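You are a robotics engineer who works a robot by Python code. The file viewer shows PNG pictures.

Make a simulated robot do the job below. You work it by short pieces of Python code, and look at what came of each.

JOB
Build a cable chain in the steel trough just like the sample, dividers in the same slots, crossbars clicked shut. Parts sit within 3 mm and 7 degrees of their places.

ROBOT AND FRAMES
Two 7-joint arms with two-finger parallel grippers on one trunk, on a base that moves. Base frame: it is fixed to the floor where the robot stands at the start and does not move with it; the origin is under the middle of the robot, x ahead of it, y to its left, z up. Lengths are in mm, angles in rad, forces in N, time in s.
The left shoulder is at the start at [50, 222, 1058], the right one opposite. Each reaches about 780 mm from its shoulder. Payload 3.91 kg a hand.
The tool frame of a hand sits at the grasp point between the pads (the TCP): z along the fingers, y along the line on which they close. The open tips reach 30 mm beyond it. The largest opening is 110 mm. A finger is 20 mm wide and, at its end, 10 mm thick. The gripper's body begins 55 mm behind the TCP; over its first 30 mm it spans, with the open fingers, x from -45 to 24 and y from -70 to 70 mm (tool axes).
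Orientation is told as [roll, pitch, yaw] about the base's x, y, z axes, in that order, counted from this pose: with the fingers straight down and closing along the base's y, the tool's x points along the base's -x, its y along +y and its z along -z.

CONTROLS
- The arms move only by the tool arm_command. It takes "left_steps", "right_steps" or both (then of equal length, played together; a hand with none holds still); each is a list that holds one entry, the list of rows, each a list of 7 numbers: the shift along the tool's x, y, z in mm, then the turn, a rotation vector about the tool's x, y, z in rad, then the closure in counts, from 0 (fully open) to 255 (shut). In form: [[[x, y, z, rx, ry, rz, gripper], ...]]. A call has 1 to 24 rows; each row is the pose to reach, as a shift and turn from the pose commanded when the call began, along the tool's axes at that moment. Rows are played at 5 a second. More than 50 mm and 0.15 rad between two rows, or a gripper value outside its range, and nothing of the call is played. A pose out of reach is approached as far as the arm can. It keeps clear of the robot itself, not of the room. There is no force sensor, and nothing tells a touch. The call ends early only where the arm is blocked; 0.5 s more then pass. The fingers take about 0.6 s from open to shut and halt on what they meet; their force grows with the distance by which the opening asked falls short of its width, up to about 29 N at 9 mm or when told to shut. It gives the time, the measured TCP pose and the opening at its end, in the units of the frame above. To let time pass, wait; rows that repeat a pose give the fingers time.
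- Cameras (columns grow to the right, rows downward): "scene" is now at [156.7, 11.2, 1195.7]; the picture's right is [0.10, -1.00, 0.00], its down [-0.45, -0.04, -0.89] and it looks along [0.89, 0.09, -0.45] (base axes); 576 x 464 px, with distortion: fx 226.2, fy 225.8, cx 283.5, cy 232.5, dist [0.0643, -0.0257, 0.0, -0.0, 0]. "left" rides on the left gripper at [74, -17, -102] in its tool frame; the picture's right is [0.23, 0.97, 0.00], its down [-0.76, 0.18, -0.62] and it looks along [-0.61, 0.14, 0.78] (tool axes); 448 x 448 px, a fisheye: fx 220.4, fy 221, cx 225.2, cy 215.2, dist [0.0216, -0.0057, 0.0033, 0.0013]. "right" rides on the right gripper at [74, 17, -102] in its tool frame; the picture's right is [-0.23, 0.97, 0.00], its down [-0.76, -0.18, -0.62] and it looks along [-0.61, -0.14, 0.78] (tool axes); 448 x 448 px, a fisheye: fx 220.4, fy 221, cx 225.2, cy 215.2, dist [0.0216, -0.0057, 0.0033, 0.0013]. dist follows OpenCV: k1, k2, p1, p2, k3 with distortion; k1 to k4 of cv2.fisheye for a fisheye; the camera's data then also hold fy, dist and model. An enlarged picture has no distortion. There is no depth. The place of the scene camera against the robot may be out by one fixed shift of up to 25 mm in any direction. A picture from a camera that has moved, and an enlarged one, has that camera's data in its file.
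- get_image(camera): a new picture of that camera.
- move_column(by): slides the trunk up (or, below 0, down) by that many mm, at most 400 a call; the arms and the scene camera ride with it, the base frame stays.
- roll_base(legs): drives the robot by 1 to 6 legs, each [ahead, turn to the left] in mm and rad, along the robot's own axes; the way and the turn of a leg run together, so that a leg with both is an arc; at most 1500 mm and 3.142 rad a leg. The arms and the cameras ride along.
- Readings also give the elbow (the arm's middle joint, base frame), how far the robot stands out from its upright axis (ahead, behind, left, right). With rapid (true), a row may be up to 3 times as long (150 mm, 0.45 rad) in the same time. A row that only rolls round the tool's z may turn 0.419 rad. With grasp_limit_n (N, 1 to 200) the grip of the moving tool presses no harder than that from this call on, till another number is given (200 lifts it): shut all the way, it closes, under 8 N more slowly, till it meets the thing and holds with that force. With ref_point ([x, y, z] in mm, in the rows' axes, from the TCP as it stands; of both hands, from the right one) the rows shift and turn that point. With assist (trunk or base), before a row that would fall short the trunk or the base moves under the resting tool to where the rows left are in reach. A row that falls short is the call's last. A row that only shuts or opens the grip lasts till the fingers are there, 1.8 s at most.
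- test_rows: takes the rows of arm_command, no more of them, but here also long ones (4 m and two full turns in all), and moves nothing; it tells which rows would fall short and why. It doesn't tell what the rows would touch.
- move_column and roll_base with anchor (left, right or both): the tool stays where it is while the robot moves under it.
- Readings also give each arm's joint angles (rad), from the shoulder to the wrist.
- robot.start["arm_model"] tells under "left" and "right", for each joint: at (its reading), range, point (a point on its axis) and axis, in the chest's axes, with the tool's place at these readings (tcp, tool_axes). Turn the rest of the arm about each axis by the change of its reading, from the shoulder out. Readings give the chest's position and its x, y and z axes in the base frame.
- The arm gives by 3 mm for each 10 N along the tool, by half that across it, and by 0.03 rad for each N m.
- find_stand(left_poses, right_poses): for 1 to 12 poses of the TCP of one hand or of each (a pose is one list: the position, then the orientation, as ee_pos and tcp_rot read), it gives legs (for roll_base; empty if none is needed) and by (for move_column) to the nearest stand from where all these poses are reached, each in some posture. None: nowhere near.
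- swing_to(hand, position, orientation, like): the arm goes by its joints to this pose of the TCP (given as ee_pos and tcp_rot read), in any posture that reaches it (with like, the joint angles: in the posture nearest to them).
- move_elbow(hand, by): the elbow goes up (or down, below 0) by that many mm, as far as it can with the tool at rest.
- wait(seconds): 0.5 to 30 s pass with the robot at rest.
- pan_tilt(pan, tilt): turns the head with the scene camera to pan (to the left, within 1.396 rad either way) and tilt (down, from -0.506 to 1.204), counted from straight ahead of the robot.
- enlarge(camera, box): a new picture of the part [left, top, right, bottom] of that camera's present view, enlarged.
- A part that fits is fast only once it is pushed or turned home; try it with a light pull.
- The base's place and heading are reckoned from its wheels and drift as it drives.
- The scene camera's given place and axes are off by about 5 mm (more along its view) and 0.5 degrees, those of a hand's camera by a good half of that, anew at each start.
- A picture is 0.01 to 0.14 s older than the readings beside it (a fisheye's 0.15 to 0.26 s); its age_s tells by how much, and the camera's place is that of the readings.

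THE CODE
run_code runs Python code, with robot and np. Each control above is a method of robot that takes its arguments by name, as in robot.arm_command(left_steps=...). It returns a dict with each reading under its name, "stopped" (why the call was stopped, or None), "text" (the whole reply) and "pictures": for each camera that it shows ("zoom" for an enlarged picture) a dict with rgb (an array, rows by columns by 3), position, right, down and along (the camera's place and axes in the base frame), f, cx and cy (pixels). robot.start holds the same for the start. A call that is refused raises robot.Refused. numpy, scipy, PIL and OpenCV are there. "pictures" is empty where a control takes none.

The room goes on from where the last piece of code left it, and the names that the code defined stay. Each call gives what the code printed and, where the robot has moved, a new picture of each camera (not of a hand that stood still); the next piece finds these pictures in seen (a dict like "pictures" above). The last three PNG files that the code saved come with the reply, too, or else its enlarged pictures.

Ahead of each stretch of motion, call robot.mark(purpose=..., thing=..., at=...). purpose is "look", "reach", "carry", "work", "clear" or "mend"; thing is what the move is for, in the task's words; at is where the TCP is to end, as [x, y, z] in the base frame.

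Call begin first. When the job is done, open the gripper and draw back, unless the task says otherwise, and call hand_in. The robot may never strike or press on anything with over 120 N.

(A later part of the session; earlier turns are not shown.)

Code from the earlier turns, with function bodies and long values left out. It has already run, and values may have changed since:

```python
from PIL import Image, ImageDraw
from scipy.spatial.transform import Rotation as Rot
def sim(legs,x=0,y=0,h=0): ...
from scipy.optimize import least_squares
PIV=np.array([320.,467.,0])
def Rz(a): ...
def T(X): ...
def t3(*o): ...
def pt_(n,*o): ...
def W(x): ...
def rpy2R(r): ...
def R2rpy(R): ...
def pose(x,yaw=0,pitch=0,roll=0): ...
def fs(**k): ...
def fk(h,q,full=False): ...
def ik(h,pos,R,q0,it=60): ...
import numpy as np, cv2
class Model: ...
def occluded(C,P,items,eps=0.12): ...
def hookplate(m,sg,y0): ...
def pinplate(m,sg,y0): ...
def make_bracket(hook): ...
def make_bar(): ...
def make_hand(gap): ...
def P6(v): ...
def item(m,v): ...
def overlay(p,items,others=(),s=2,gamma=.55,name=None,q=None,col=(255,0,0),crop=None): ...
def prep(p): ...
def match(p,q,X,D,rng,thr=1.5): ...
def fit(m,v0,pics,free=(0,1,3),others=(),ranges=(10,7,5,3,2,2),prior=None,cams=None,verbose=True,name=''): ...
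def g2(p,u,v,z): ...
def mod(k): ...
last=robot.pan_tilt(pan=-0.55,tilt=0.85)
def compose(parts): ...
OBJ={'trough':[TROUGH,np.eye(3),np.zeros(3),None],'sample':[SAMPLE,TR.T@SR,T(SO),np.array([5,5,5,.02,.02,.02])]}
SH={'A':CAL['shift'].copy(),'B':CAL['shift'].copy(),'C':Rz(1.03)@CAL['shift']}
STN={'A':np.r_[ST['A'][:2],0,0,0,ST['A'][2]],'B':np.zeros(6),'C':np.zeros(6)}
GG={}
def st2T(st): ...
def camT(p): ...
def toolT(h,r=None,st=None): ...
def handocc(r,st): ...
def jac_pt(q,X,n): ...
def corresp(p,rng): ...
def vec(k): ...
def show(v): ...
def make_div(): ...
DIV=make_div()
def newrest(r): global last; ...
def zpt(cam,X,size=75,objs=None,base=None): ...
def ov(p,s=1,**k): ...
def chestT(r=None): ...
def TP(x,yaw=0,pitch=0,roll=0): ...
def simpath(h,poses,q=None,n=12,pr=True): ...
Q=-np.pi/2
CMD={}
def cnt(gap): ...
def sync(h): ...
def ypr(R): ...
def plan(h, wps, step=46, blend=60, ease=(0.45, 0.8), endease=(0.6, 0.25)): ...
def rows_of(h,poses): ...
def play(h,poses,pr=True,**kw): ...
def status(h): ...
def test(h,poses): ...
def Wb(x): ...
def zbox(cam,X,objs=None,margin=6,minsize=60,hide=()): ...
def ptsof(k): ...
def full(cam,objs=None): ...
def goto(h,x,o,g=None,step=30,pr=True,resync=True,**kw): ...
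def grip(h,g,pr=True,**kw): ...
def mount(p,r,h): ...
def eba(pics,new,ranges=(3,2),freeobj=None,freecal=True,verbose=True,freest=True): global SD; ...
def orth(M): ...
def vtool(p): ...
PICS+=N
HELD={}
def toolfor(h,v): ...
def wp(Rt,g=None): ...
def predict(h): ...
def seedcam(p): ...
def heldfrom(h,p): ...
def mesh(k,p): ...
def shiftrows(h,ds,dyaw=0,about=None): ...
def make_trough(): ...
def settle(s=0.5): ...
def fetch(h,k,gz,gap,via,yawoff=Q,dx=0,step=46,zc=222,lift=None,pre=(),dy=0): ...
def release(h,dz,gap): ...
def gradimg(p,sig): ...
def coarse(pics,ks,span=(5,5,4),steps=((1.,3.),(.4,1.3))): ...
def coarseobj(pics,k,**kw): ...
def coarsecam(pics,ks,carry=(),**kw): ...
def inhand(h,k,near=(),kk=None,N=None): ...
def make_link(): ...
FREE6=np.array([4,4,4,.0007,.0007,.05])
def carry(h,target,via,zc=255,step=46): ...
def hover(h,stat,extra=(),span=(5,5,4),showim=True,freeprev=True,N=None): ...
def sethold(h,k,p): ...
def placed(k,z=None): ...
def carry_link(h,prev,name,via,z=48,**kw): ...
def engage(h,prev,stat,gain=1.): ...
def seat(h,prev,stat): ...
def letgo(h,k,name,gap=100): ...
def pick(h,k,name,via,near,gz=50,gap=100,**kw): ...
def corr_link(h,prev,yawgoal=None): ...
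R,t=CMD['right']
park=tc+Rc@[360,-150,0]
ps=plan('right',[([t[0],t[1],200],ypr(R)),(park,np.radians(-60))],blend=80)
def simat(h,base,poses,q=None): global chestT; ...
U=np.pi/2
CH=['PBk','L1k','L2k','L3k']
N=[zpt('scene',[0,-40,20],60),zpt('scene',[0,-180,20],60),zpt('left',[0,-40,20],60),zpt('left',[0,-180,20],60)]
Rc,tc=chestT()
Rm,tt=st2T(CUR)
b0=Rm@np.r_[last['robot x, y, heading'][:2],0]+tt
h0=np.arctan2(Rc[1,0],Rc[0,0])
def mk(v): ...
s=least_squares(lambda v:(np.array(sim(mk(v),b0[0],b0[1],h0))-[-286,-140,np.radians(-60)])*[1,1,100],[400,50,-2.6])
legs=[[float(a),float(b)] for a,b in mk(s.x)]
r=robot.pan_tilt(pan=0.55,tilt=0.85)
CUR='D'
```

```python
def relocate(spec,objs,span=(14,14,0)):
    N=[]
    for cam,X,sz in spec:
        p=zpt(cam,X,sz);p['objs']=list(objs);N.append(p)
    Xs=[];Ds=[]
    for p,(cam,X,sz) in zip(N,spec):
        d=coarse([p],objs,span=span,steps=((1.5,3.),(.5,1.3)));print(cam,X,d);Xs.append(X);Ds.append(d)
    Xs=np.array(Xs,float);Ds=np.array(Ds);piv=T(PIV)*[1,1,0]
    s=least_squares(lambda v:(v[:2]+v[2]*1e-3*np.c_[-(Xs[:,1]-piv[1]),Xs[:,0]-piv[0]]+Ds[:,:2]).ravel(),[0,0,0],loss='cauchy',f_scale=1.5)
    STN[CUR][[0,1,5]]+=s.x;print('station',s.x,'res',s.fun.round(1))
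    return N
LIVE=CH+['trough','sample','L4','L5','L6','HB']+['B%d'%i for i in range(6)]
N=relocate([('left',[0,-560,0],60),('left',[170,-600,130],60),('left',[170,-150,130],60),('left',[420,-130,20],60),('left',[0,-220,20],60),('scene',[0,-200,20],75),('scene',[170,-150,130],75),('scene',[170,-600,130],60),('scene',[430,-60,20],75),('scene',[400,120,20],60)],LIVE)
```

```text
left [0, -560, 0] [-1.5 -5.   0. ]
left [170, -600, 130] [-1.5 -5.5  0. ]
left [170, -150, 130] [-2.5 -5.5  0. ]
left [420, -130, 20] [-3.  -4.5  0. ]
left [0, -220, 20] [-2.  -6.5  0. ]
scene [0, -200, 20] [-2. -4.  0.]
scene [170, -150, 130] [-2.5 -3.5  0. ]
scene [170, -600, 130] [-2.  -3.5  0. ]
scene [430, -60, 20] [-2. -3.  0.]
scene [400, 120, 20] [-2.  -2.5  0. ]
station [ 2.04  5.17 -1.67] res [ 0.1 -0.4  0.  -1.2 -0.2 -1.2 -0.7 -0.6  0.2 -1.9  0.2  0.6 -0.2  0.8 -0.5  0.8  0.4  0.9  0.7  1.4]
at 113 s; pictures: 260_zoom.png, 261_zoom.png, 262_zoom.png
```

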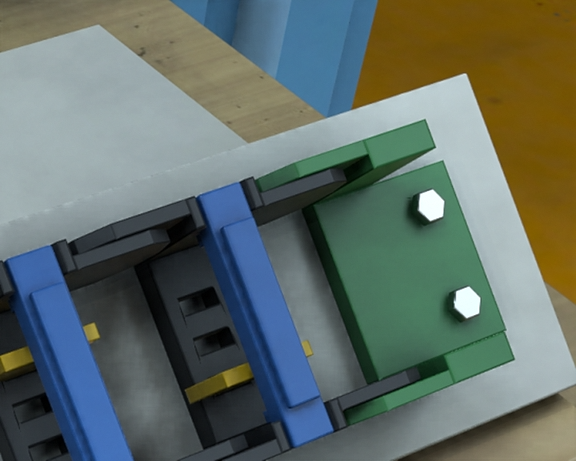

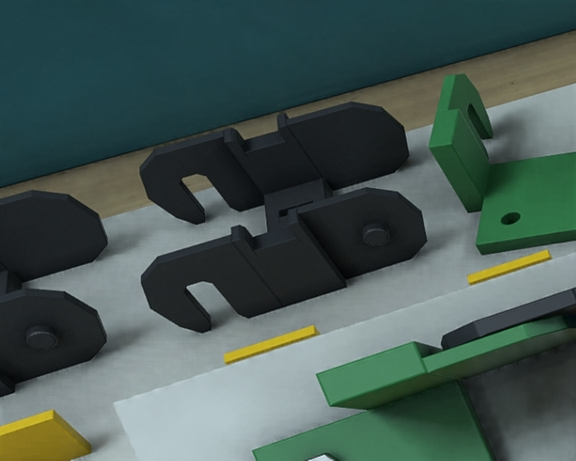

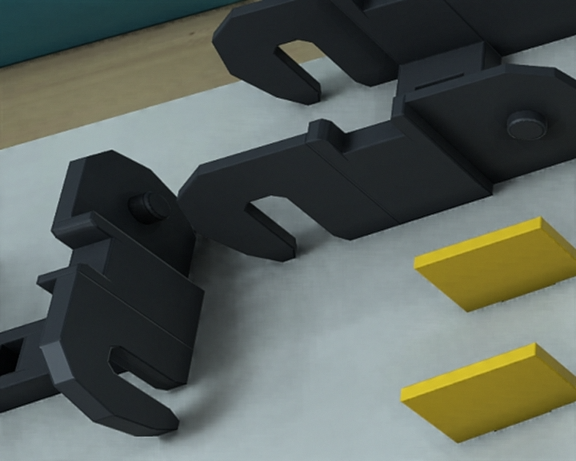

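```python
PICS=[p for p in PICS if p['grp']!='r2']
for p in PICS: p['objs']=[k for k in p['objs'] if k[0]!='D']
ND=N
for k in ('L4','L5','L6','HB','L1','L2','L3','PB')+tuple('B%d'%i for i in range(6)): OBJ[k][3]=np.array([5,5,.4,1e-4,1e-4,.05])
eba(PICS+ND,ND,ranges=(4,2),verbose=False)
PICS+=ND
for p in PICS: corresp(p,2)
eba(PICS,ND,ranges=(2,))
for k in LIVE: print(k,show(vec(k)))
print(STN['D'],SH['D'],chestT()[1])
```

```text
left [ 0.28 -0.06  1.13  0.49  2.99 -0.26] sd [0.91 1.27 1.64 0.72 1.4  1.68]
right [ 0.48 -0.81 -2.17 -1.16  1.2   1.93] sd [0.67 1.17 1.53 0.88 1.46 1.7 ]
dz [0.28] [1.75]
med [0.72 0.59 0.42 0.36 0.53 0.44 0.54 0.68 0.45 0.51] grp [array([ 0.05,  0.15, -0.24, -0.46, -0.35,  0.53]), array([ 0.05, -0.02,  0.  , -0.12, -0.09, -0.75])]
PBk [0.10 -29.42 0.31 | yaw -0.12 tilt -0.11 0.00]
L1k [0.34 -98.97 0.54 | yaw -0.43 tilt -0.09 0.05]
L2k [-0.32 -169.06 0.53 | yaw -0.08 tilt -0.07 0.15]
L3k [-0.55 -238.86 0.50 | yaw 0.10 tilt -0.01 0.11]
trough [0.00 0.00 0.00 | yaw 0.00 tilt 0.00 0.00]
sample [154.49 -101.76 109.07 | yaw -0.00 tilt 0.07 -40.11]
L4 [436.99 -60.42 7.37 | yaw -0.04 tilt -0.00 0.00]
L5 [436.91 69.94 7.37 | yaw 0.01 tilt -0.00 0.00]
L6 [380.29 179.35 6.66 | yaw 90.21 tilt 0.00 0.00]
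HB [422.48 -173.52 7.34 | yaw -104.66 tilt 0.00 -0.00]
B0 [314.53 -567.05 7.37 | yaw 0.18 tilt -0.00 -0.00]
B1 [314.53 -512.90 7.18 | yaw 0.15 tilt -0.00 0.00]
B2 [314.69 -458.65 7.07 | yaw -0.03 tilt -0.00 0.00]
B3 [314.29 -404.48 7.48 | yaw 0.05 tilt -0.00 0.00]
B4 [314.29 -350.37 7.52 | yaw 0.09 tilt -0.00 0.00]
B5 [314.25 -296.28 7.39 | yaw 0.13 tilt -0.00 -0.00]
[ 2.54  3.32  0.   -0.01 -0.    2.75] [ -4.06 -11.84   2.61] [-285.03 -140.17  366.83]
at 113 s; pictures: none, as the robot has not moved
```

```python
CMD['left']=vtool(ND[0]);print(CMD['left'][1],toolT('left')[1])
v=vec('L4');c=v[:3]+[0,0,49.5]
ps=plan('left',[([260,-240,285],.55,cnt(100)),([c[0],c[1],200],U+v[3]),(c,U+v[3])],blend=[200,70],endease=(.7,.45,.2))
print([p[1].round() for p in ps]);r=robot.test_rows(left_steps=[rows_of('left',ps[::2])]);print(r['text'])
robot.mark(purpose='reach',thing='the fourth chain link',at=Wb(c))
if 'every row' in r['text']:
    r=play('left',ps+[ps[-1][:2]+(255,)])
    seen['left']=robot.get_image(camera='left')['pictures']['left']
    N=inhand('left','L4',['HB','L5'])
    Image.fromarray(ov(N[0],1.5,gamma=.45)).save('a.png')
```

```text
[  17.6  -407.82  461.89] [  17.88 -406.02  462.44]
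[array([  27., -401.,  455.]), array([  44., -390.,  443.]), array([  65., -375.,  428.]), array([  85., -361.,  412.]), array([ 106., -346.,  397.]), array([ 127., -332.,  382.]), array([ 148., -318.,  367.]), array([ 169., -303.,  351.]), array([ 190., -288.,  336.]), array([ 211., -272.,  322.]), array([ 233., -255.,  308.]), array([ 255., -237.,  294.]), array([ 277., -218.,  280.]), array([ 300., -197.,  268.]), array([ 323., -175.,  255.]), array([ 347., -152.,  243.]), array([ 371., -128.,  232.]), array([ 394., -104.,  220.]), array([418., -79., 203.]), array([434., -63., 164.]), array([437., -60., 119.]), array([437., -60.,  87.]), array([437., -60.,  66.]), array([437., -60.,  57.])]
every row is in reach
t=119.9 left at [436.92 -58.92  56.73] ypr [89.96 -0.17  0.06] err [-0.07  1.51 -0.14] [ 0.17  0.06 -0.  ] gap 83.5 q [ 1.85  1.57 -2.31  1.11 -1.35  1.17 -1.03] elb [198.  57. 357.] chest z 366
med [0.39 0.4   nan] grp [array([ 1.22,  1.57,  1.2 , -1.03, -0.03,  0.37])]
[436.85 -60.77 8.38 | yaw -0.06 tilt -0.00 -0.00] tool-cmd [-1.14  2.07 -0.82] [ 0.2   0.06 -0.04] in hand [ 2.59 -1.05 47.66] [  0.31  -0.1  179.98]
at 120 s; pictures: scene, left, a.png
```

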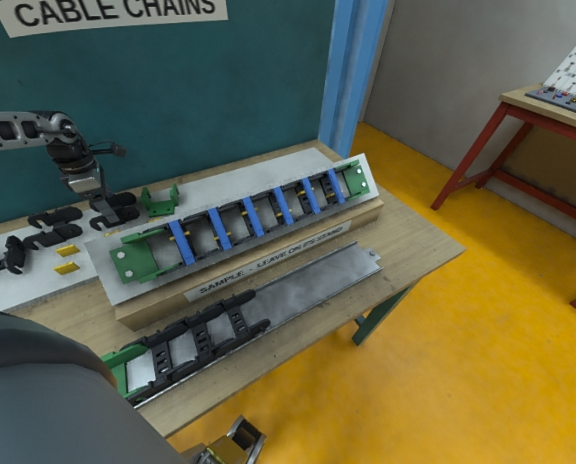

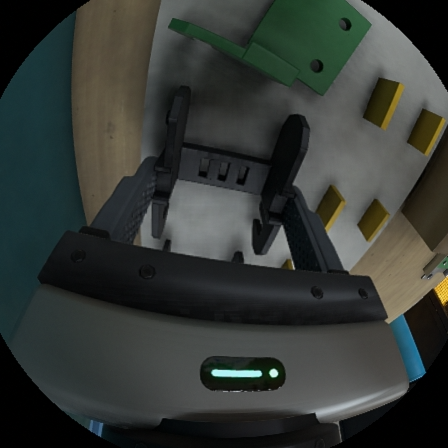

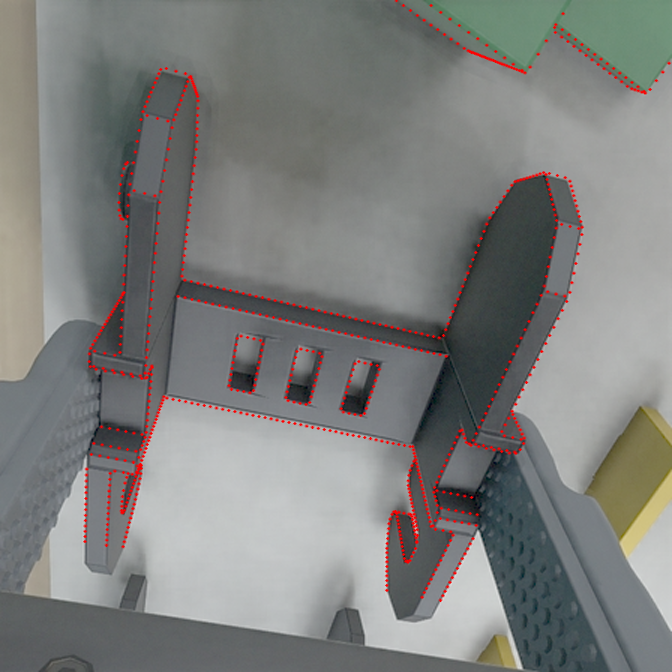

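```python
DS=['D2','D3','D4','D5']
for k in DS: OBJ[k][3]=np.array([4,4,2,1e-4,1e-4,.03])
NDv=[zbox('left',np.vstack([ptsof('D4'),ptsof('D5')]),DS,margin=10,hide=['L4k']),zbox('left',np.vstack([ptsof('D2'),ptsof('D3')]),DS,margin=10,hide=['L4k'])]
for k in DS:
    print(coarseobj(NDv,k,span=(4,4,0)));v=fit(DIV,vec(k),NDv,free=(0,1,2,3),ranges=(4,3,2),name=k)
    OBJ[k][1:3]=P6(v)
Image.fromarray(np.hstack([ov(p,1.3) for p in NDv])).save('b.png')
OBJ['L3k'][1:3]=P6([-.4,-238.8,.5,0,0,0])
carry_link('left','L3k','the fourth chain link',[([235,-220,255],U)])
def hover(h,stat,extra=(),span=(5,5,4),showim=True,freeprev=True,N=None):
    k=HELD[h][0];f=full(h);GG[f['grp']]=np.zeros(6);heldfrom(h,f);objs=[k]+list(stat)
    prev=stat[0];X=ptsof(prev);X=X[~occluded(camT(f)['position'],X,f['occ'])]
    N=N or [zbox(h,ptsof(k),objs,margin=8),zbox(h,X,objs,margin=8)]+[zbox(h,x,objs) for x in extra]
    coarsecam(N,[prev,'trough'],carry=[k],span=span);coarseobj(N,k,span=(1.5,1.5,1.5),steps=((.5,1.5),))
    eba(N,N,ranges=(4,3,2,2),freeobj=[k]+([prev] if freeprev else []),freecal=False,freest=False)
    R,t=vtool(N[0]);Rc,tc=CMD[h]
    print('held',show(vec(k)),'prev',show(vec(prev)));print('tool-cmd',t-tc,np.degrees(Rot.from_matrix(R@Rc.T).as_rotvec()),'in hand',R.T@(OBJ[k][2]-t))
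    if showim: Image.fromarray(np.hstack([ov(p,1.5,gamma=.45) for p in N[:2]])).save('a.png')
    return N
N=hover('left',['L3k','trough'],extra=[[[-48,-610,0],[48,-610,0],[-48,-480,0],[48,-480,0]]])
```

```text
[-1.6  2.   0. ]
D2 fit [284.88 -48.55   4.85] [-0.15  0.   -0.  ] n 120 med 0.22
[-0.4  1.   0. ]
D3 fit [345.99 -50.85   9.79] [-1.15 -0.    0.  ] n 85 med 0.41
[-1.6  0.   0. ]
D4 fit [ 285.27 -146.49    5.01] [-0.04  0.   -0.  ] n 126 med 0.14
[-1.   0.4  0. ]
D5 fit [ 341.93 -146.42    4.97] [-0.18 -0.   -0.  ] n 126 med 0.14
t=124.4 left at [  -2.57 -304.01   97.83] ypr [89.96 -0.17  0.11] err [-1.29  2.16  2.17] [-0.02  0.05 -0.03] gap 83.6 q [ 1.68  0.86 -2.04  2.38 -1.8   1.25  1.02] elb [ 220. -146.  379.] chest z 366
med [0.46 0.53 0.31] grp [array([ 2.37,  0.42,  0.53, -0.25,  0.53,  0.37])]
held [-3.68 -306.93 48.96 | yaw 0.01 tilt 0.01 0.08] prev [-0.47 -238.68 0.66 | yaw 0.12 tilt -0.08 0.05]
tool-cmd [-3.29  1.82  0.82] [ 0.    0.09 -0.08] in hand [ 2.74 -1.02 47.52]
at 125 s; pictures: scene, left, b.png, a.png
```

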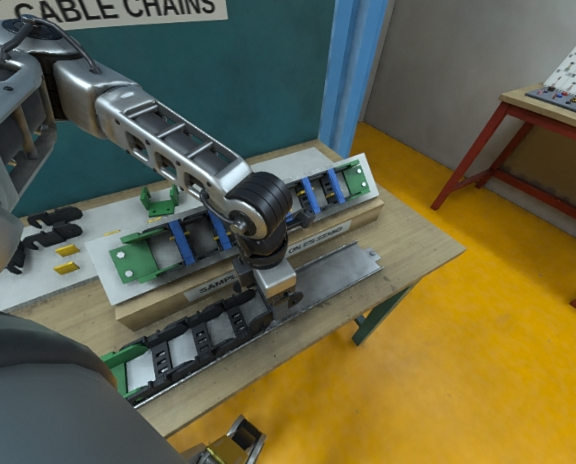

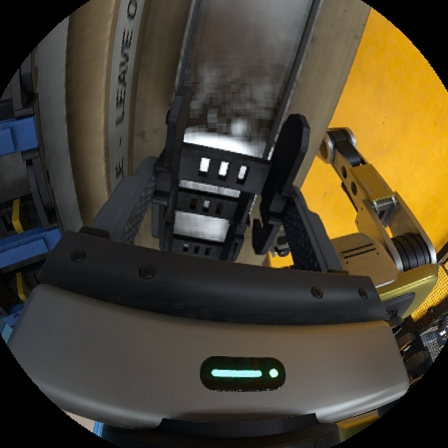

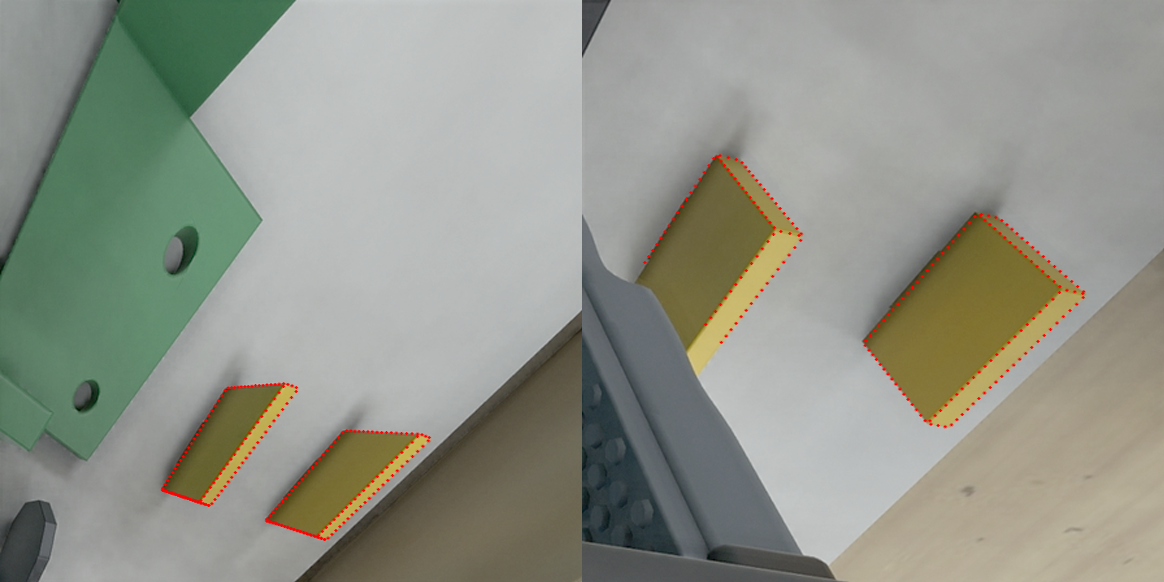

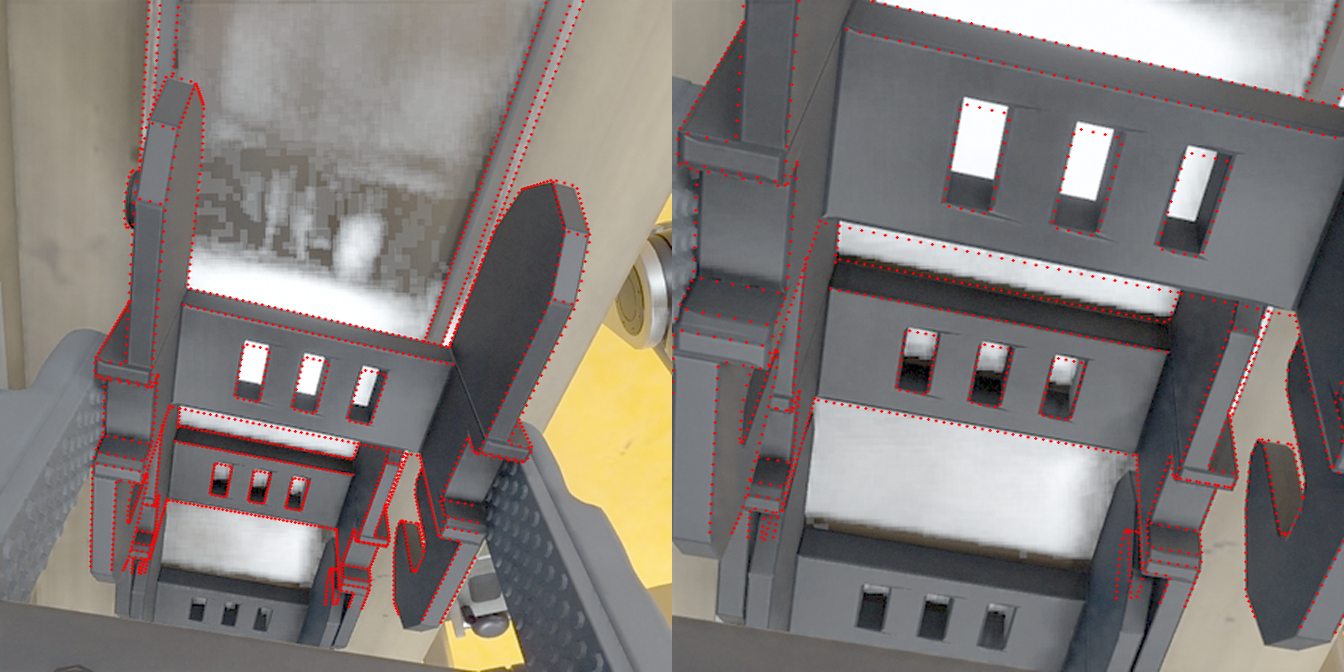

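```python
STORE=[]
def keep(N,ks):
    for p in N: STORE.append((p,camT(p),[(k,OBJ[k][1].copy(),OBJ[k][2].copy()) for k in ks],[tuple(OBJ[k][:3]) for k in p['objs']+p.get('hide',[])]+p['occ']))
keep(N[:2],['L4k','L3k'])
def scenecheck(k,stat):
    p=zbox('scene',np.vstack([ptsof(k),ptsof(stat[0])]),stat,hide=[k])
    eba([p],[p],ranges=(4,2,2),freeobj=[],freecal=False,freest=False,verbose=False)
    v=vec(k);oth=[tuple(OBJ[s][:3]) for s in stat]
    w=fit(OBJ[k][0],v,[p],free=(1,2),others=oth,ranges=(4,3,2),verbose=False);print('scene says dy,dz',(w-v)[1:3]);return p
p=scenecheck('L4k',['L3k','L2k','trough'])
N,z=engage('left','L3k',['trough'])
keep(N[:2],['L4k','L3k']);print(z);p=scenecheck('L4k',['L3k','L2k','trough'])
Image.fromarray(np.hstack([ov(N[1],1,gamma=.45),ov(p,1)[:448]])).save('a.png')
```

```text
scene says dy,dz [-0.55 -0.19]
corr [ 3.28 -2.14  0.  ] dyaw 0.14 z 49.0
med [0.41 0.5 ] grp [array([ 1.05,  0.67,  0.72, -0.7 ,  0.36, -0.07])]
held [0.79 -309.58 36.24 | yaw -0.01 tilt -0.01 0.08] prev [0.14 -239.55 0.68 | yaw -0.01 tilt -0.14 0.04]
tool-cmd [-2.06  1.35 -0.27] [ 0.02  0.07 -0.12] in hand [ 2.78 -0.96 47.35]
35.559558787017444
scene says dy,dz [-0.83 -0.39]
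at 127 s; pictures: scene, left, a.png
```

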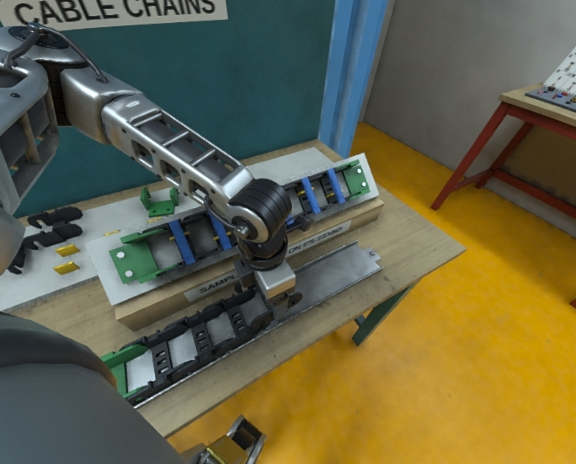

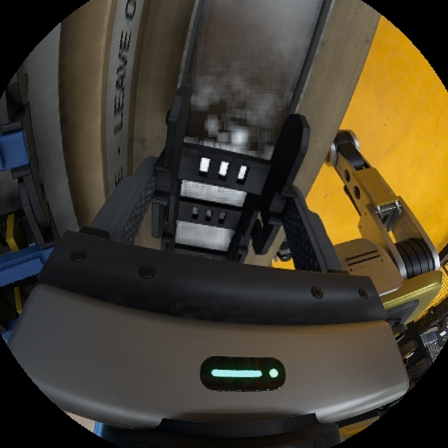

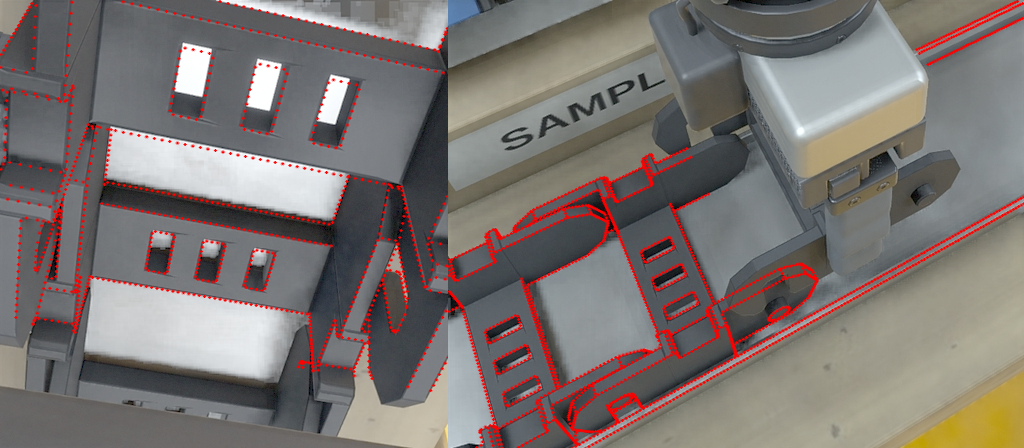

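```python
YB=0.2
N=seat('left','L3k',['trough']);keep(N[:1],['L4k']);p=scenecheck('L4k',['L3k','L2k','trough'])
```

```text
corr [-0.68  0.23  0.  ] dyaw -0.04 z 36.2
med [0.4  0.41] grp [array([ 1.93,  1.2 , -0.24, -0.38, -0.1 , -0.2 ])]
held [0.12 -309.56 0.70 | yaw -0.07 tilt -0.02 -0.02] prev [0.15 -239.87 0.70 | yaw 0.31 tilt -0.16 0.14]
tool-cmd [-2.43  1.23  2.28] [ 0.04 -0.03 -0.09] in hand [ 2.85 -1.01 47.38]
scene says dy,dz [-0.8  -0.32]
at 129 s; pictures: scene, left, a.png
```

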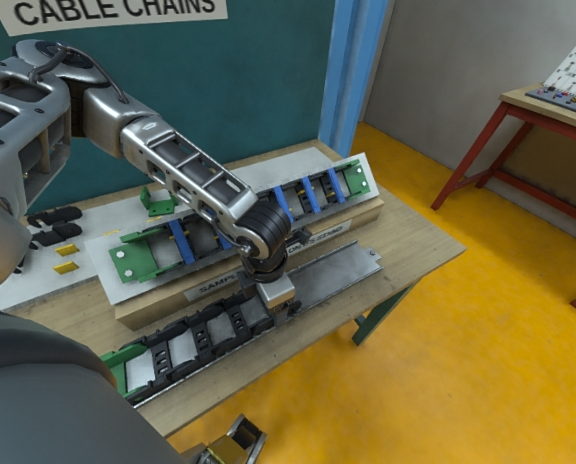

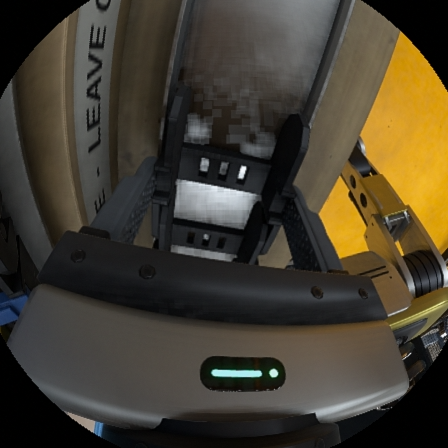

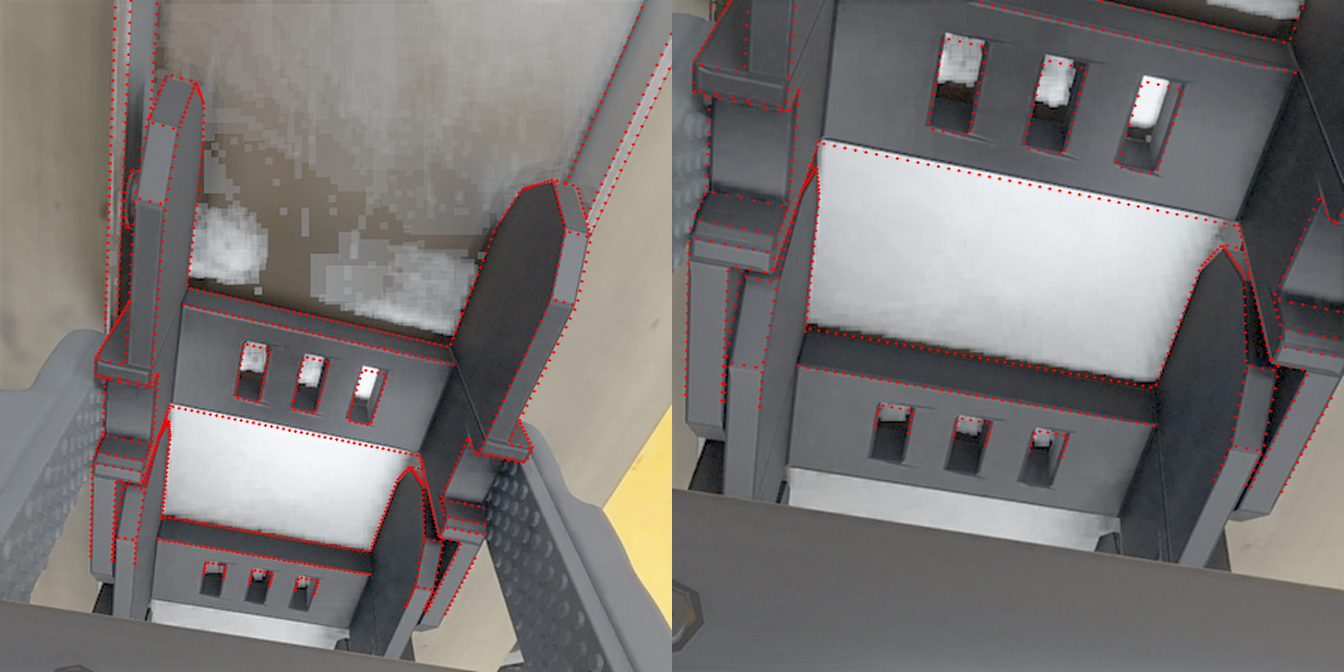

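```python
CMD['left']=(CMD['left'][0],CMD['left'][1]+[-2.3,1.3,.3])
letgo('left','L4k','the fourth chain link')
N=pick('left','L5','the fifth chain link',[([235,-170,225],U)],['HB'],yawoff=U);keep(N[:1],['L5k'])
ok=82<last['left_finger_gap']<85 and N[0]['med']<.65
if ok:
    carry_link('left','L4k','the fifth chain link',[([235,-200,255],U)])
    N=hover('left',['L4k','trough']);keep(N[:2],['L5k','L4k']);p=scenecheck('L5k',['L4k','L3k','trough'])
```

```text
t=135.0 left at [439.28  70.85  57.43] ypr [89.73 -0.17  0.06] err [2.38 0.91 0.43] [ 0.17  0.06 -0.28] gap 83.8 q [ 1.78  1.76 -2.2   0.94 -1.35  1.21 -1.37] elb [170. 105. 345.] chest z 365
med [0.55 0.63] grp [array([-0.35,  0.33, -0.06, -0.09,  0.  ,  0.05])]
[438.04 69.92 2.57 | yaw -0.35 tilt -0.00 -0.00] tool-cmd [ 3.41  0.24 -0.05] [ 0.17  0.18 -0.25] in hand [ 0.41  2.12 54.38] [  -0.26    0.28 -179.89]
t=139.9 left at [   5.57 -378.37  102.03] ypr [89.84 -0.06  0.23] err [ 3.2   0.73 -0.34] [-0.11  0.05 -0.27] gap 83.8 q [ 1.31  0.75 -1.56  2.11 -1.81  1.52  0.84] elb [ 206. -172.  314.] chest z 371
med [0.54 0.76] grp [array([ 2.71,  0.55,  0.38, -1.53,  2.7 , -2.56])]
held [-0.05 -378.36 48.80 | yaw -0.05 tilt -0.07 0.13] prev [-0.24 -309.22 0.71 | yaw 0.14 tilt -0.07 0.04]
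tool-cmd [0.12 1.05 0.69] [ 0.03  0.23 -0.05] in hand [ 0.49  2.16 54.29]
scene says dy,dz [-0.17  2.93]
at 140 s; pictures: scene, left, a.png
```

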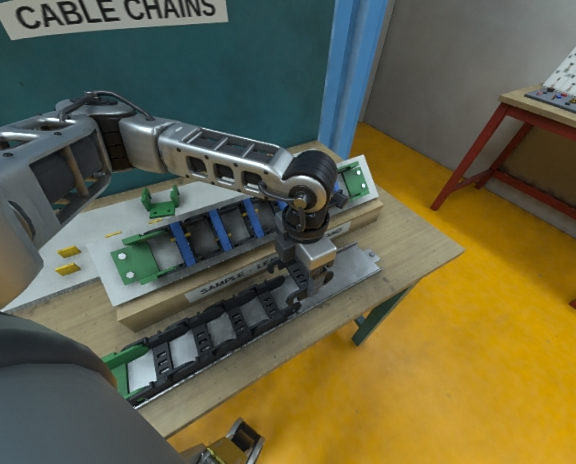

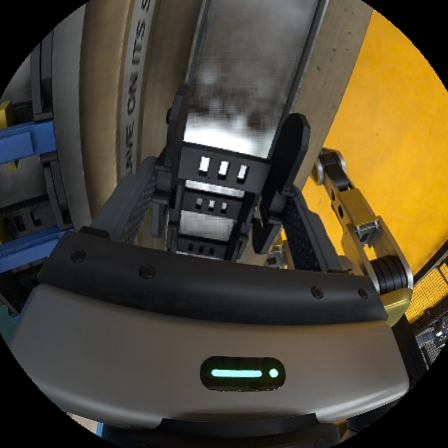

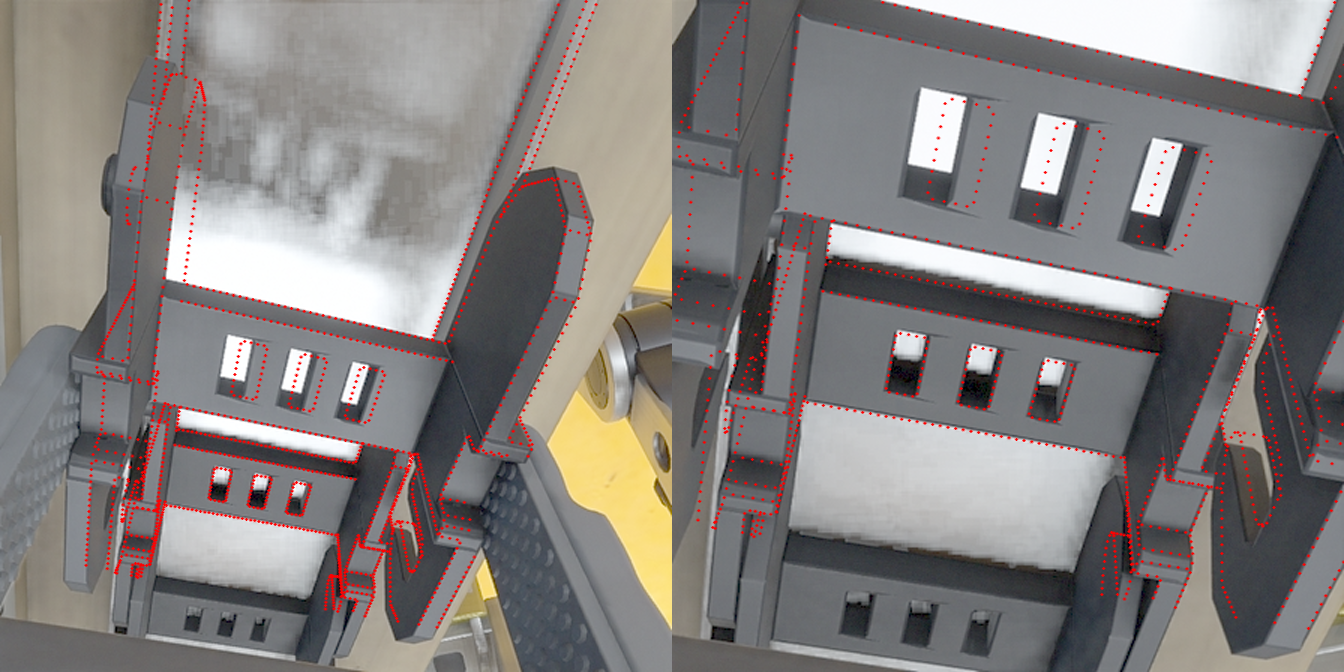

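```python
LAT={'left':-1.0,'right':0.12}
def centre(h,k,p,z=None):
    R,t=vtool(p);r=R.T@(OBJ[k][2]-t);r[1]=LAT[h]
    if z is not None: r[2]=z
    OBJ[k][2]=t+R@r
def inhand(h,k,near=(),kk=None,N=None,gz=None):
    kk=kk or k+'k';OBJ[kk]=[OBJ[k][0],OBJ[k][1].copy(),OBJ[k][2].copy(),FREE6]
    N=N or [zbox(h,ptsof(kk),[kk]+list(near),margin=10)]+[zbox(h,ptsof(n),[kk]+list(near)) for n in near]
    GG[N[0]['grp']]=np.zeros(6)
    if near: d=coarsecam(N,near,span=(4,4,2))
    centre(h,kk,N[0]);R,t=vtool(N[0]);ax=np.abs(R[:2,0])
    d2=coarseobj(N,kk,span=(.6+5*ax[0],.6+5*ax[1],3),steps=((.6,2.5),(.3,1.3)))
    eba(N,N,ranges=(4,3,2,2),freeobj=[kk],freecal=False,freest=False)
    R,t=vtool(N[0]);Rc,tc=CMD[h]
    sethold(h,kk,N[0]);_,Rr,tr=HELD[h]
    print(show(vec(kk)),'tool-cmd',t-tc,np.degrees(Rot.from_matrix(R@Rc.T).as_rotvec()),'in hand',tr)
    assert abs(tr[1]-LAT[h])<.6,'in-hand fit off centre'
    return N
STORE=STORE[:-3]
centre('left','L5k',N[0],49.5);print(coarseobj(N,'L5k',span=(.6,4,4),steps=((.6,2.5),(.3,1.3))))
sethold('left','L5k',N[0]);N=hover('left',['L4k','trough'],N=N);sethold('left','L5k',N[0]);p=scenecheck('L5k',['L4k','L3k','trough'])
```

```text
[ 0.  -2.7  1.5]
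med [0.45 0.64] grp [array([ 2.77,  0.79,  0.21, -1.34,  0.99, -0.57])]
held [3.37 -380.99 55.62 | yaw -0.08 tilt -0.15 0.10] prev [0.07 -309.13 0.95 | yaw -0.03 tilt -0.13 0.06]
tool-cmd [0.26 1.14 0.96] [ 0.02  0.22 -0.2 ] in hand [ 3.19 -1.07 47.7 ]
scene says dy,dz [-1.76 -0.51]
at 140 s; pictures: a.png
```

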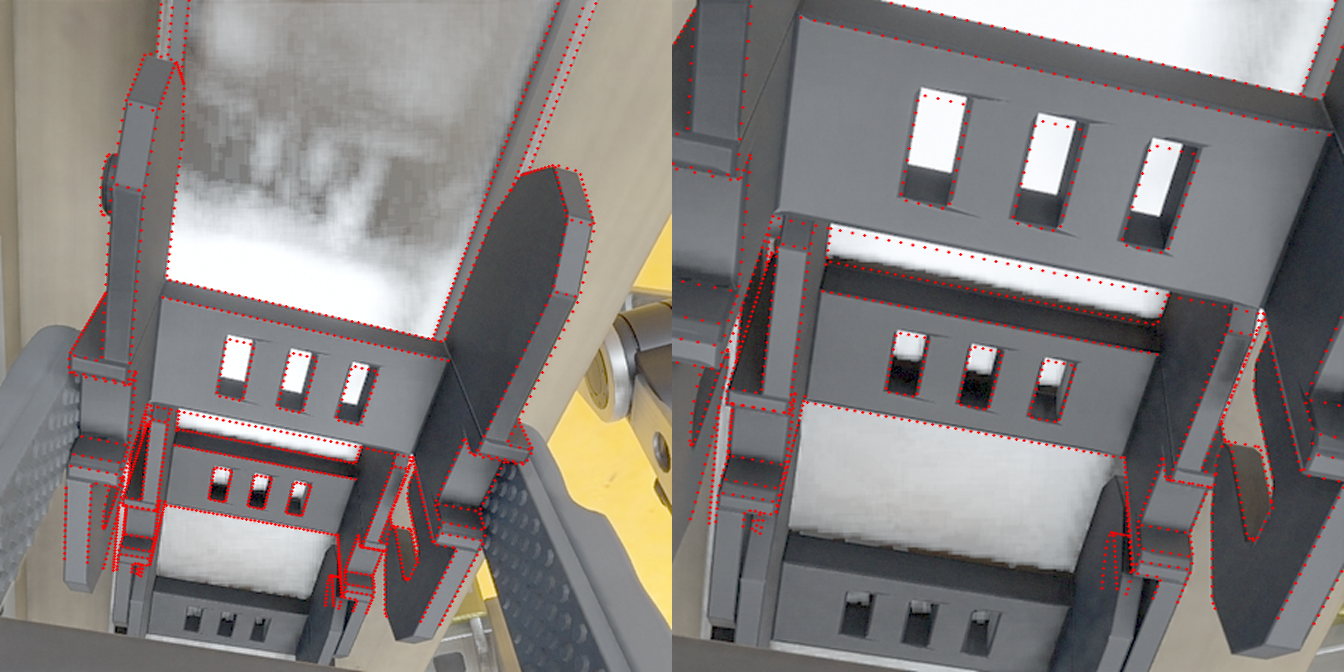

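```python
keep(N[:2],['L5k','L4k'])
d,dy,hk,z=corr_link('left','L4k');d[0]*=.9
play('left',shiftrows('left',[d*.6+[0,0,-4],d+[0,0,-8],d+[0,0,-9.5]]),pr=False);settle()
N=hover('left',['L4k','trough'],showim=False);p=scenecheck('L5k',['L4k','L3k','trough'])
N,z=engage('left','L4k',['trough']);print(z);p=scenecheck('L5k',['L4k','L3k','trough'])
if z<39: N=seat('left','L4k',['trough']);p=scenecheck('L5k',['L4k','L3k','trough'])
```

```text
corr [-3.38  2.04  0.  ] dyaw 0.06 z 55.6
med [0.45 0.55] grp [array([ 2.24,  0.39,  1.13, -1.06,  1.35, -1.16])]
held [0.01 -379.94 45.50 | yaw -0.06 tilt -0.15 -0.01] prev [-0.03 -309.62 1.05 | yaw -0.04 tilt -0.19 0.06]
tool-cmd [-0.17  0.17  0.3 ] [ 0.06  0.1  -0.18] in hand [ 3.23 -1.1  47.66]
scene says dy,dz [-0.7  -0.05]
corr [-0.1  0.5  0. ] dyaw 0.08 z 45.5
med [0.42 0.53] grp [array([ 2.6 ,  0.91,  0.53, -0.37,  0.66, -0.34])]
held [0.19 -378.61 37.40 | yaw -0.15 tilt -0.20 0.08] prev [0.28 -310.24 1.23 | yaw -0.07 tilt -0.26 0.13]
tool-cmd [0.18 1.08 0.07] [-0.03  0.17 -0.26] in hand [ 3.24 -1.09 47.58]
36.17039895109081
scene says dy,dz [-1.44 -0.11]
corr [-0.06 -1.47  0.  ] dyaw 0.06 z 37.4
med [0.41 0.62] grp [array([ 2.25,  0.83,  1.15, -0.36,  0.05, -0.32])]
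held [0.17 -380.78 0.79 | yaw -0.08 tilt -0.18 0.03] prev [0.16 -311.21 1.15 | yaw 0.19 tilt -0.26 0.19]
tool-cmd [0.15 0.18 2.17] [ 0.04  0.12 -0.22] in hand [ 3.39 -1.06 47.61]
scene says dy,dz [-0.99 -0.27]
at 145 s; pictures: scene, left, a.png
```

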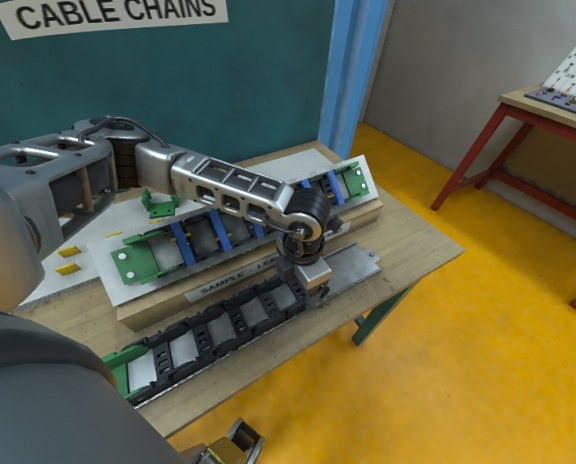

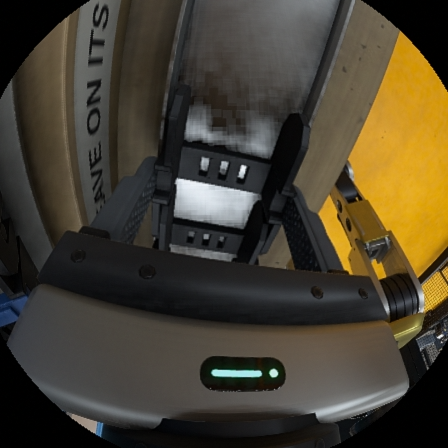

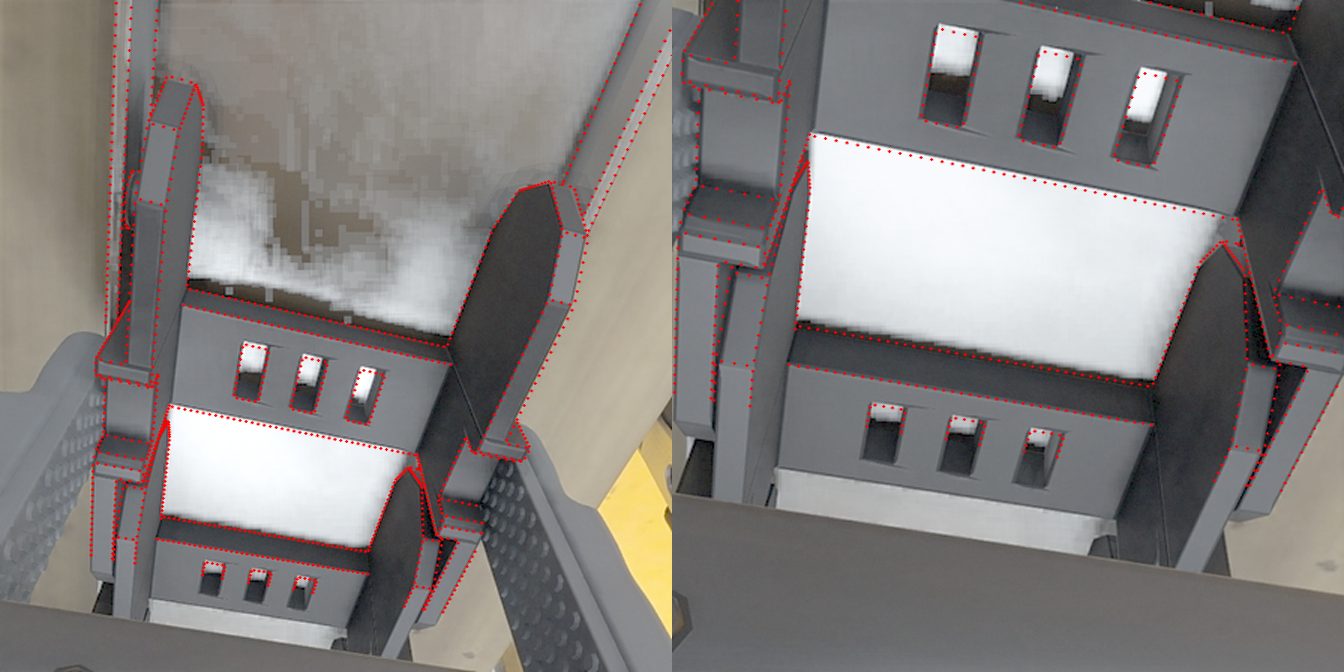

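```python
letgo('left','L5k','the fifth chain link')
N=pick('left','L6','the sixth chain link',[([225,-110,225],U+.8)],[],yawoff=U);keep(N[:1],['L6k'])
Image.fromarray(ov(N[0],1,gamma=.45)).save('a.png')
CH=['PBk','L1k','L2k','L3k','L4k','L5k']
def chaincheck(CH,extra=(),pr=True):
    M=[zpt('scene',[0,y,20],75) for y in (-100,-220,-340,-460,-580)]+[zpt('scene',[170,y,130],75) for y in (-150,-400,-600)]
    for p in M[:5]: p['objs']=CH+['trough']+list(extra)
    for p in M[5:]: p['objs']=['sample']
    for k in CH: placed(k)
    eba(M,M,ranges=(5,3,2),freeobj=CH,freecal=False,freest=False,verbose=pr)
    if pr:
        for k in CH: print(k,show(vec(k)))
    return M
M=chaincheck(CH)
```

```text
t=152.7 left at [382.67 180.69  57.13] ypr [-179.69   -0.06   -0.17] err [2.38 1.33 0.13] [0.17 0.06 0.1 ] gap 83.4 q [ 1.75  2.05 -2.06  1.02 -1.47  1.25  0.03] elb [111. 164. 339.] chest z 368
med [0.45] grp [array([-0.  , -0.01,  0.01,  0.01, -0.11, -0.08])]
[380.26 179.78 7.41 | yaw 90.36 tilt 0.00 0.00] tool-cmd [ 2.76 -0.6  -0.85] [0.13 0.13 0.04] in hand [-2.67 -0.93 48.74]
med [0.61 0.52 0.42 0.33 0.51 0.61 0.59 0.61] grp [array([ 0.12,  0.14, -0.33,  0.29, -0.22, -0.83])]
PBk [0.06 -29.41 0.40 | yaw -0.14 tilt -0.01 -0.03]
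L1k [0.12 -98.85 0.44 | yaw -0.32 tilt -0.01 -0.03]
L2k [-0.47 -169.02 0.47 | yaw -0.03 tilt -0.02 0.05]
L3k [-0.04 -239.54 0.48 | yaw 0.06 tilt -0.00 0.05]
L4k [0.12 -310.18 0.51 | yaw 0.01 tilt -0.01 0.07]
L5k [0.20 -380.66 0.44 | yaw 0.04 tilt 0.04 -0.00]
at 153 s; pictures: scene, left, a.png
```

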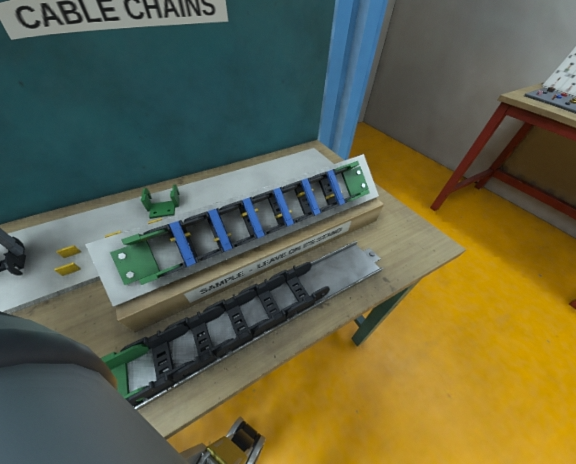

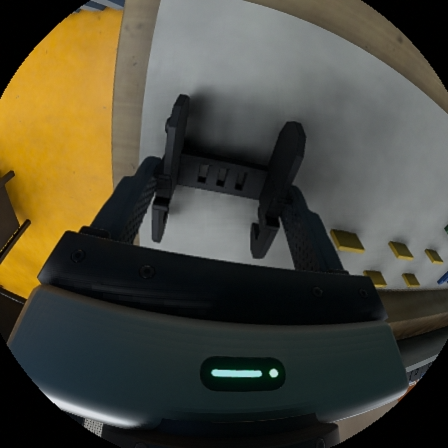

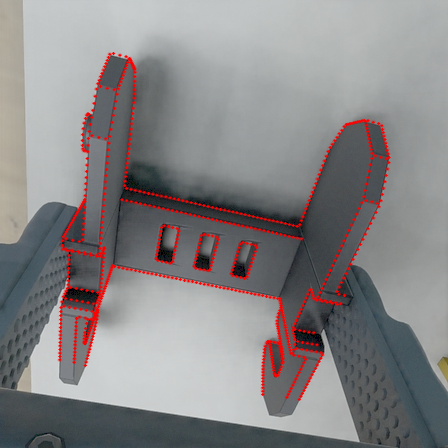

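```python
def placed(k,z=None):
    v=vec(k);v[4:]=0;v[2]=.45 if z is None else z;OBJ[k][1:3]=P6(v);OBJ[k][3]=np.array([1.5,1.5,.15,.001,.001,.02])
def pin_y(k): placed(k);OBJ[k][3]=np.array([1,.2,.1,.001,.001,.01])
pin_y('L5k')
carry_link('left','L5k','the sixth chain link',[([235,-150,255],U+.7)],z=47.5)
N=hover('left',['L5k','trough'],extra=[[[-48,-610,0],[48,-610,0],[-48,-540,0],[48,-540,0]]]);keep(N[:2],['L6k','L5k']);p=scenecheck('L6k',['L5k','L4k','trough'])
```

```text
t=158.8 left at [   2.25 -452.87   95.94] ypr [89.9  -0.23 -0.34] err [ 3.15  0.38 -0.3 ] [ 0.1  -0.21  0.01] gap 83.4 q [ 1.3   0.55 -1.53  1.8  -1.82  1.53  0.73] elb [ 178. -226.  303.] chest z 372
med [0.46 0.53 0.35] grp [array([ 2.13,  1.1 , -0.22, -0.74,  0.67,  0.05])]
held [1.16 -450.24 47.40 | yaw 0.08 tilt 0.00 -0.17] prev [0.20 -380.65 0.46 | yaw -0.15 tilt -0.02 0.00]
tool-cmd [ 0.96  0.28 -0.58] [ 0.   -0.18  0.01] in hand [-2.62 -0.84 48.27]
scene says dy,dz [-0.41 -1.02]
at 159 s; pictures: scene, left, a.png
```

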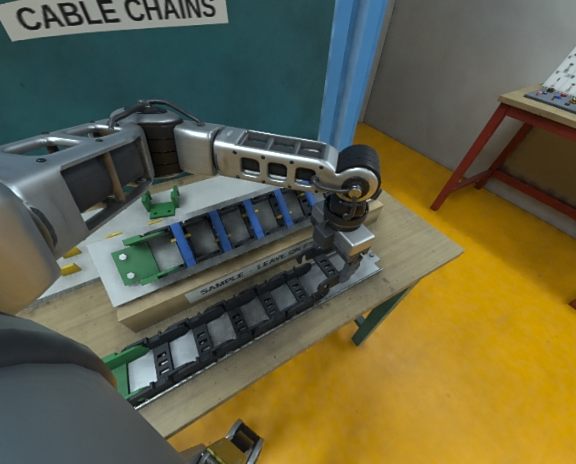

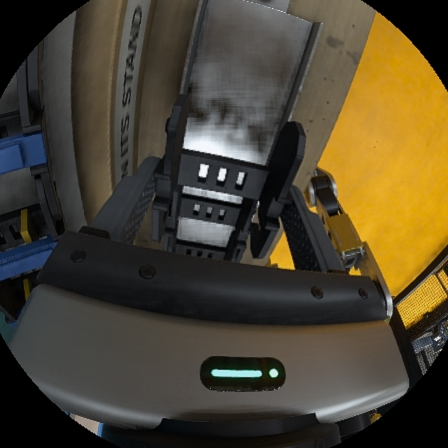

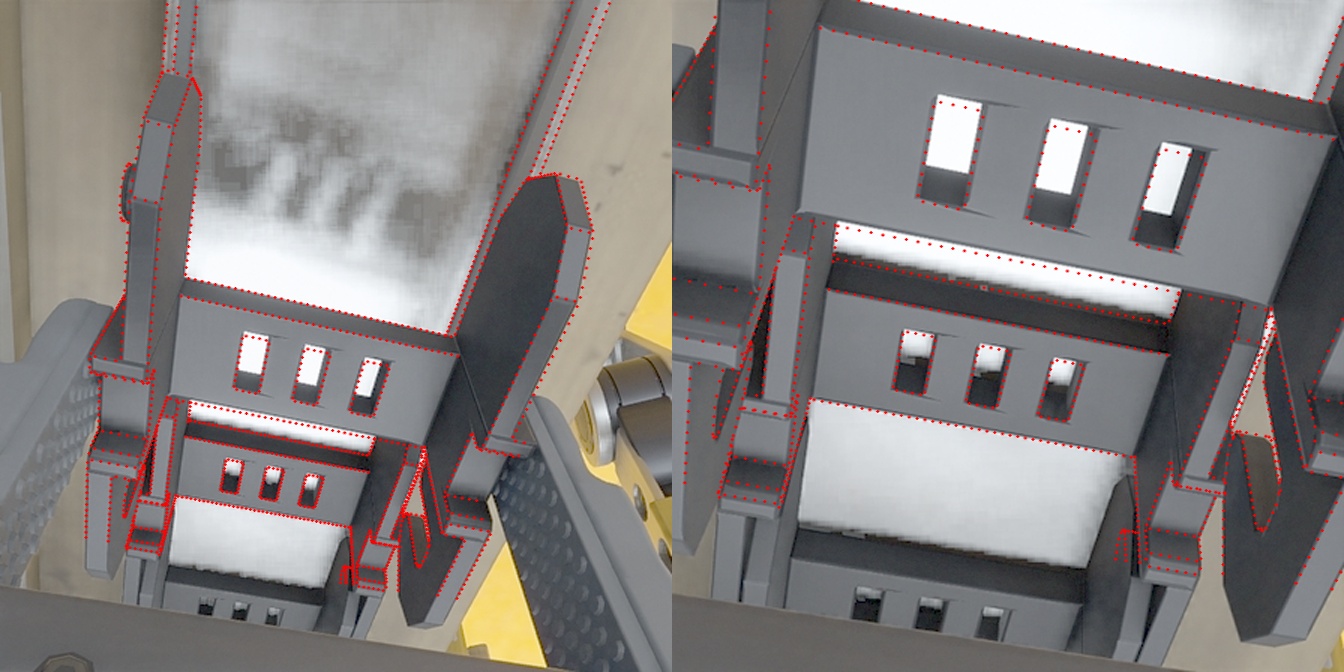

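```python
YB=0.7
N,z=engage('left','L5k',['trough']);print(z)
if z<39: N=seat('left','L5k',['trough']);p=scenecheck('L6k',['L5k','L4k','trough'])
Image.fromarray(np.hstack([ov(N[0],1,gamma=.45),p['rgb'][:448]])).save('a.png')
```

```text
corr [-0.97  0.29  0.  ] dyaw -0.12 z 47.4
med [0.47 0.55] grp [array([ 2.68,  0.74,  0.73, -0.02,  0.74, -0.16])]
held [-0.63 -449.95 36.33 | yaw 0.10 tilt 0.09 -0.23] prev [-0.20 -380.66 0.51 | yaw -0.10 tilt -0.04 0.02]
tool-cmd [ 0.07  0.22 -1.25] [ 0.07 -0.25  0.07] in hand [-2.62 -0.85 48.24]
35.821733755242434
corr [0.47 0.   0.  ] dyaw -0.00 z 36.3
med [0.44 0.46] grp [array([ 2.37, -0.01,  0.92, -0.21, -0.23, -0.46])]
held [-0.43 -450.36 0.61 | yaw -0.03 tilt -0.11 -0.07] prev [-0.25 -380.66 0.51 | yaw 0.03 tilt -0.06 0.05]
tool-cmd [ 0.1  -0.01  1.42] [-0.08 -0.1  -0.02] in hand [-2.56 -0.85 48.29]
scene says dy,dz [-0.76 -0.36]
at 163 s; pictures: scene, left, a.png
```

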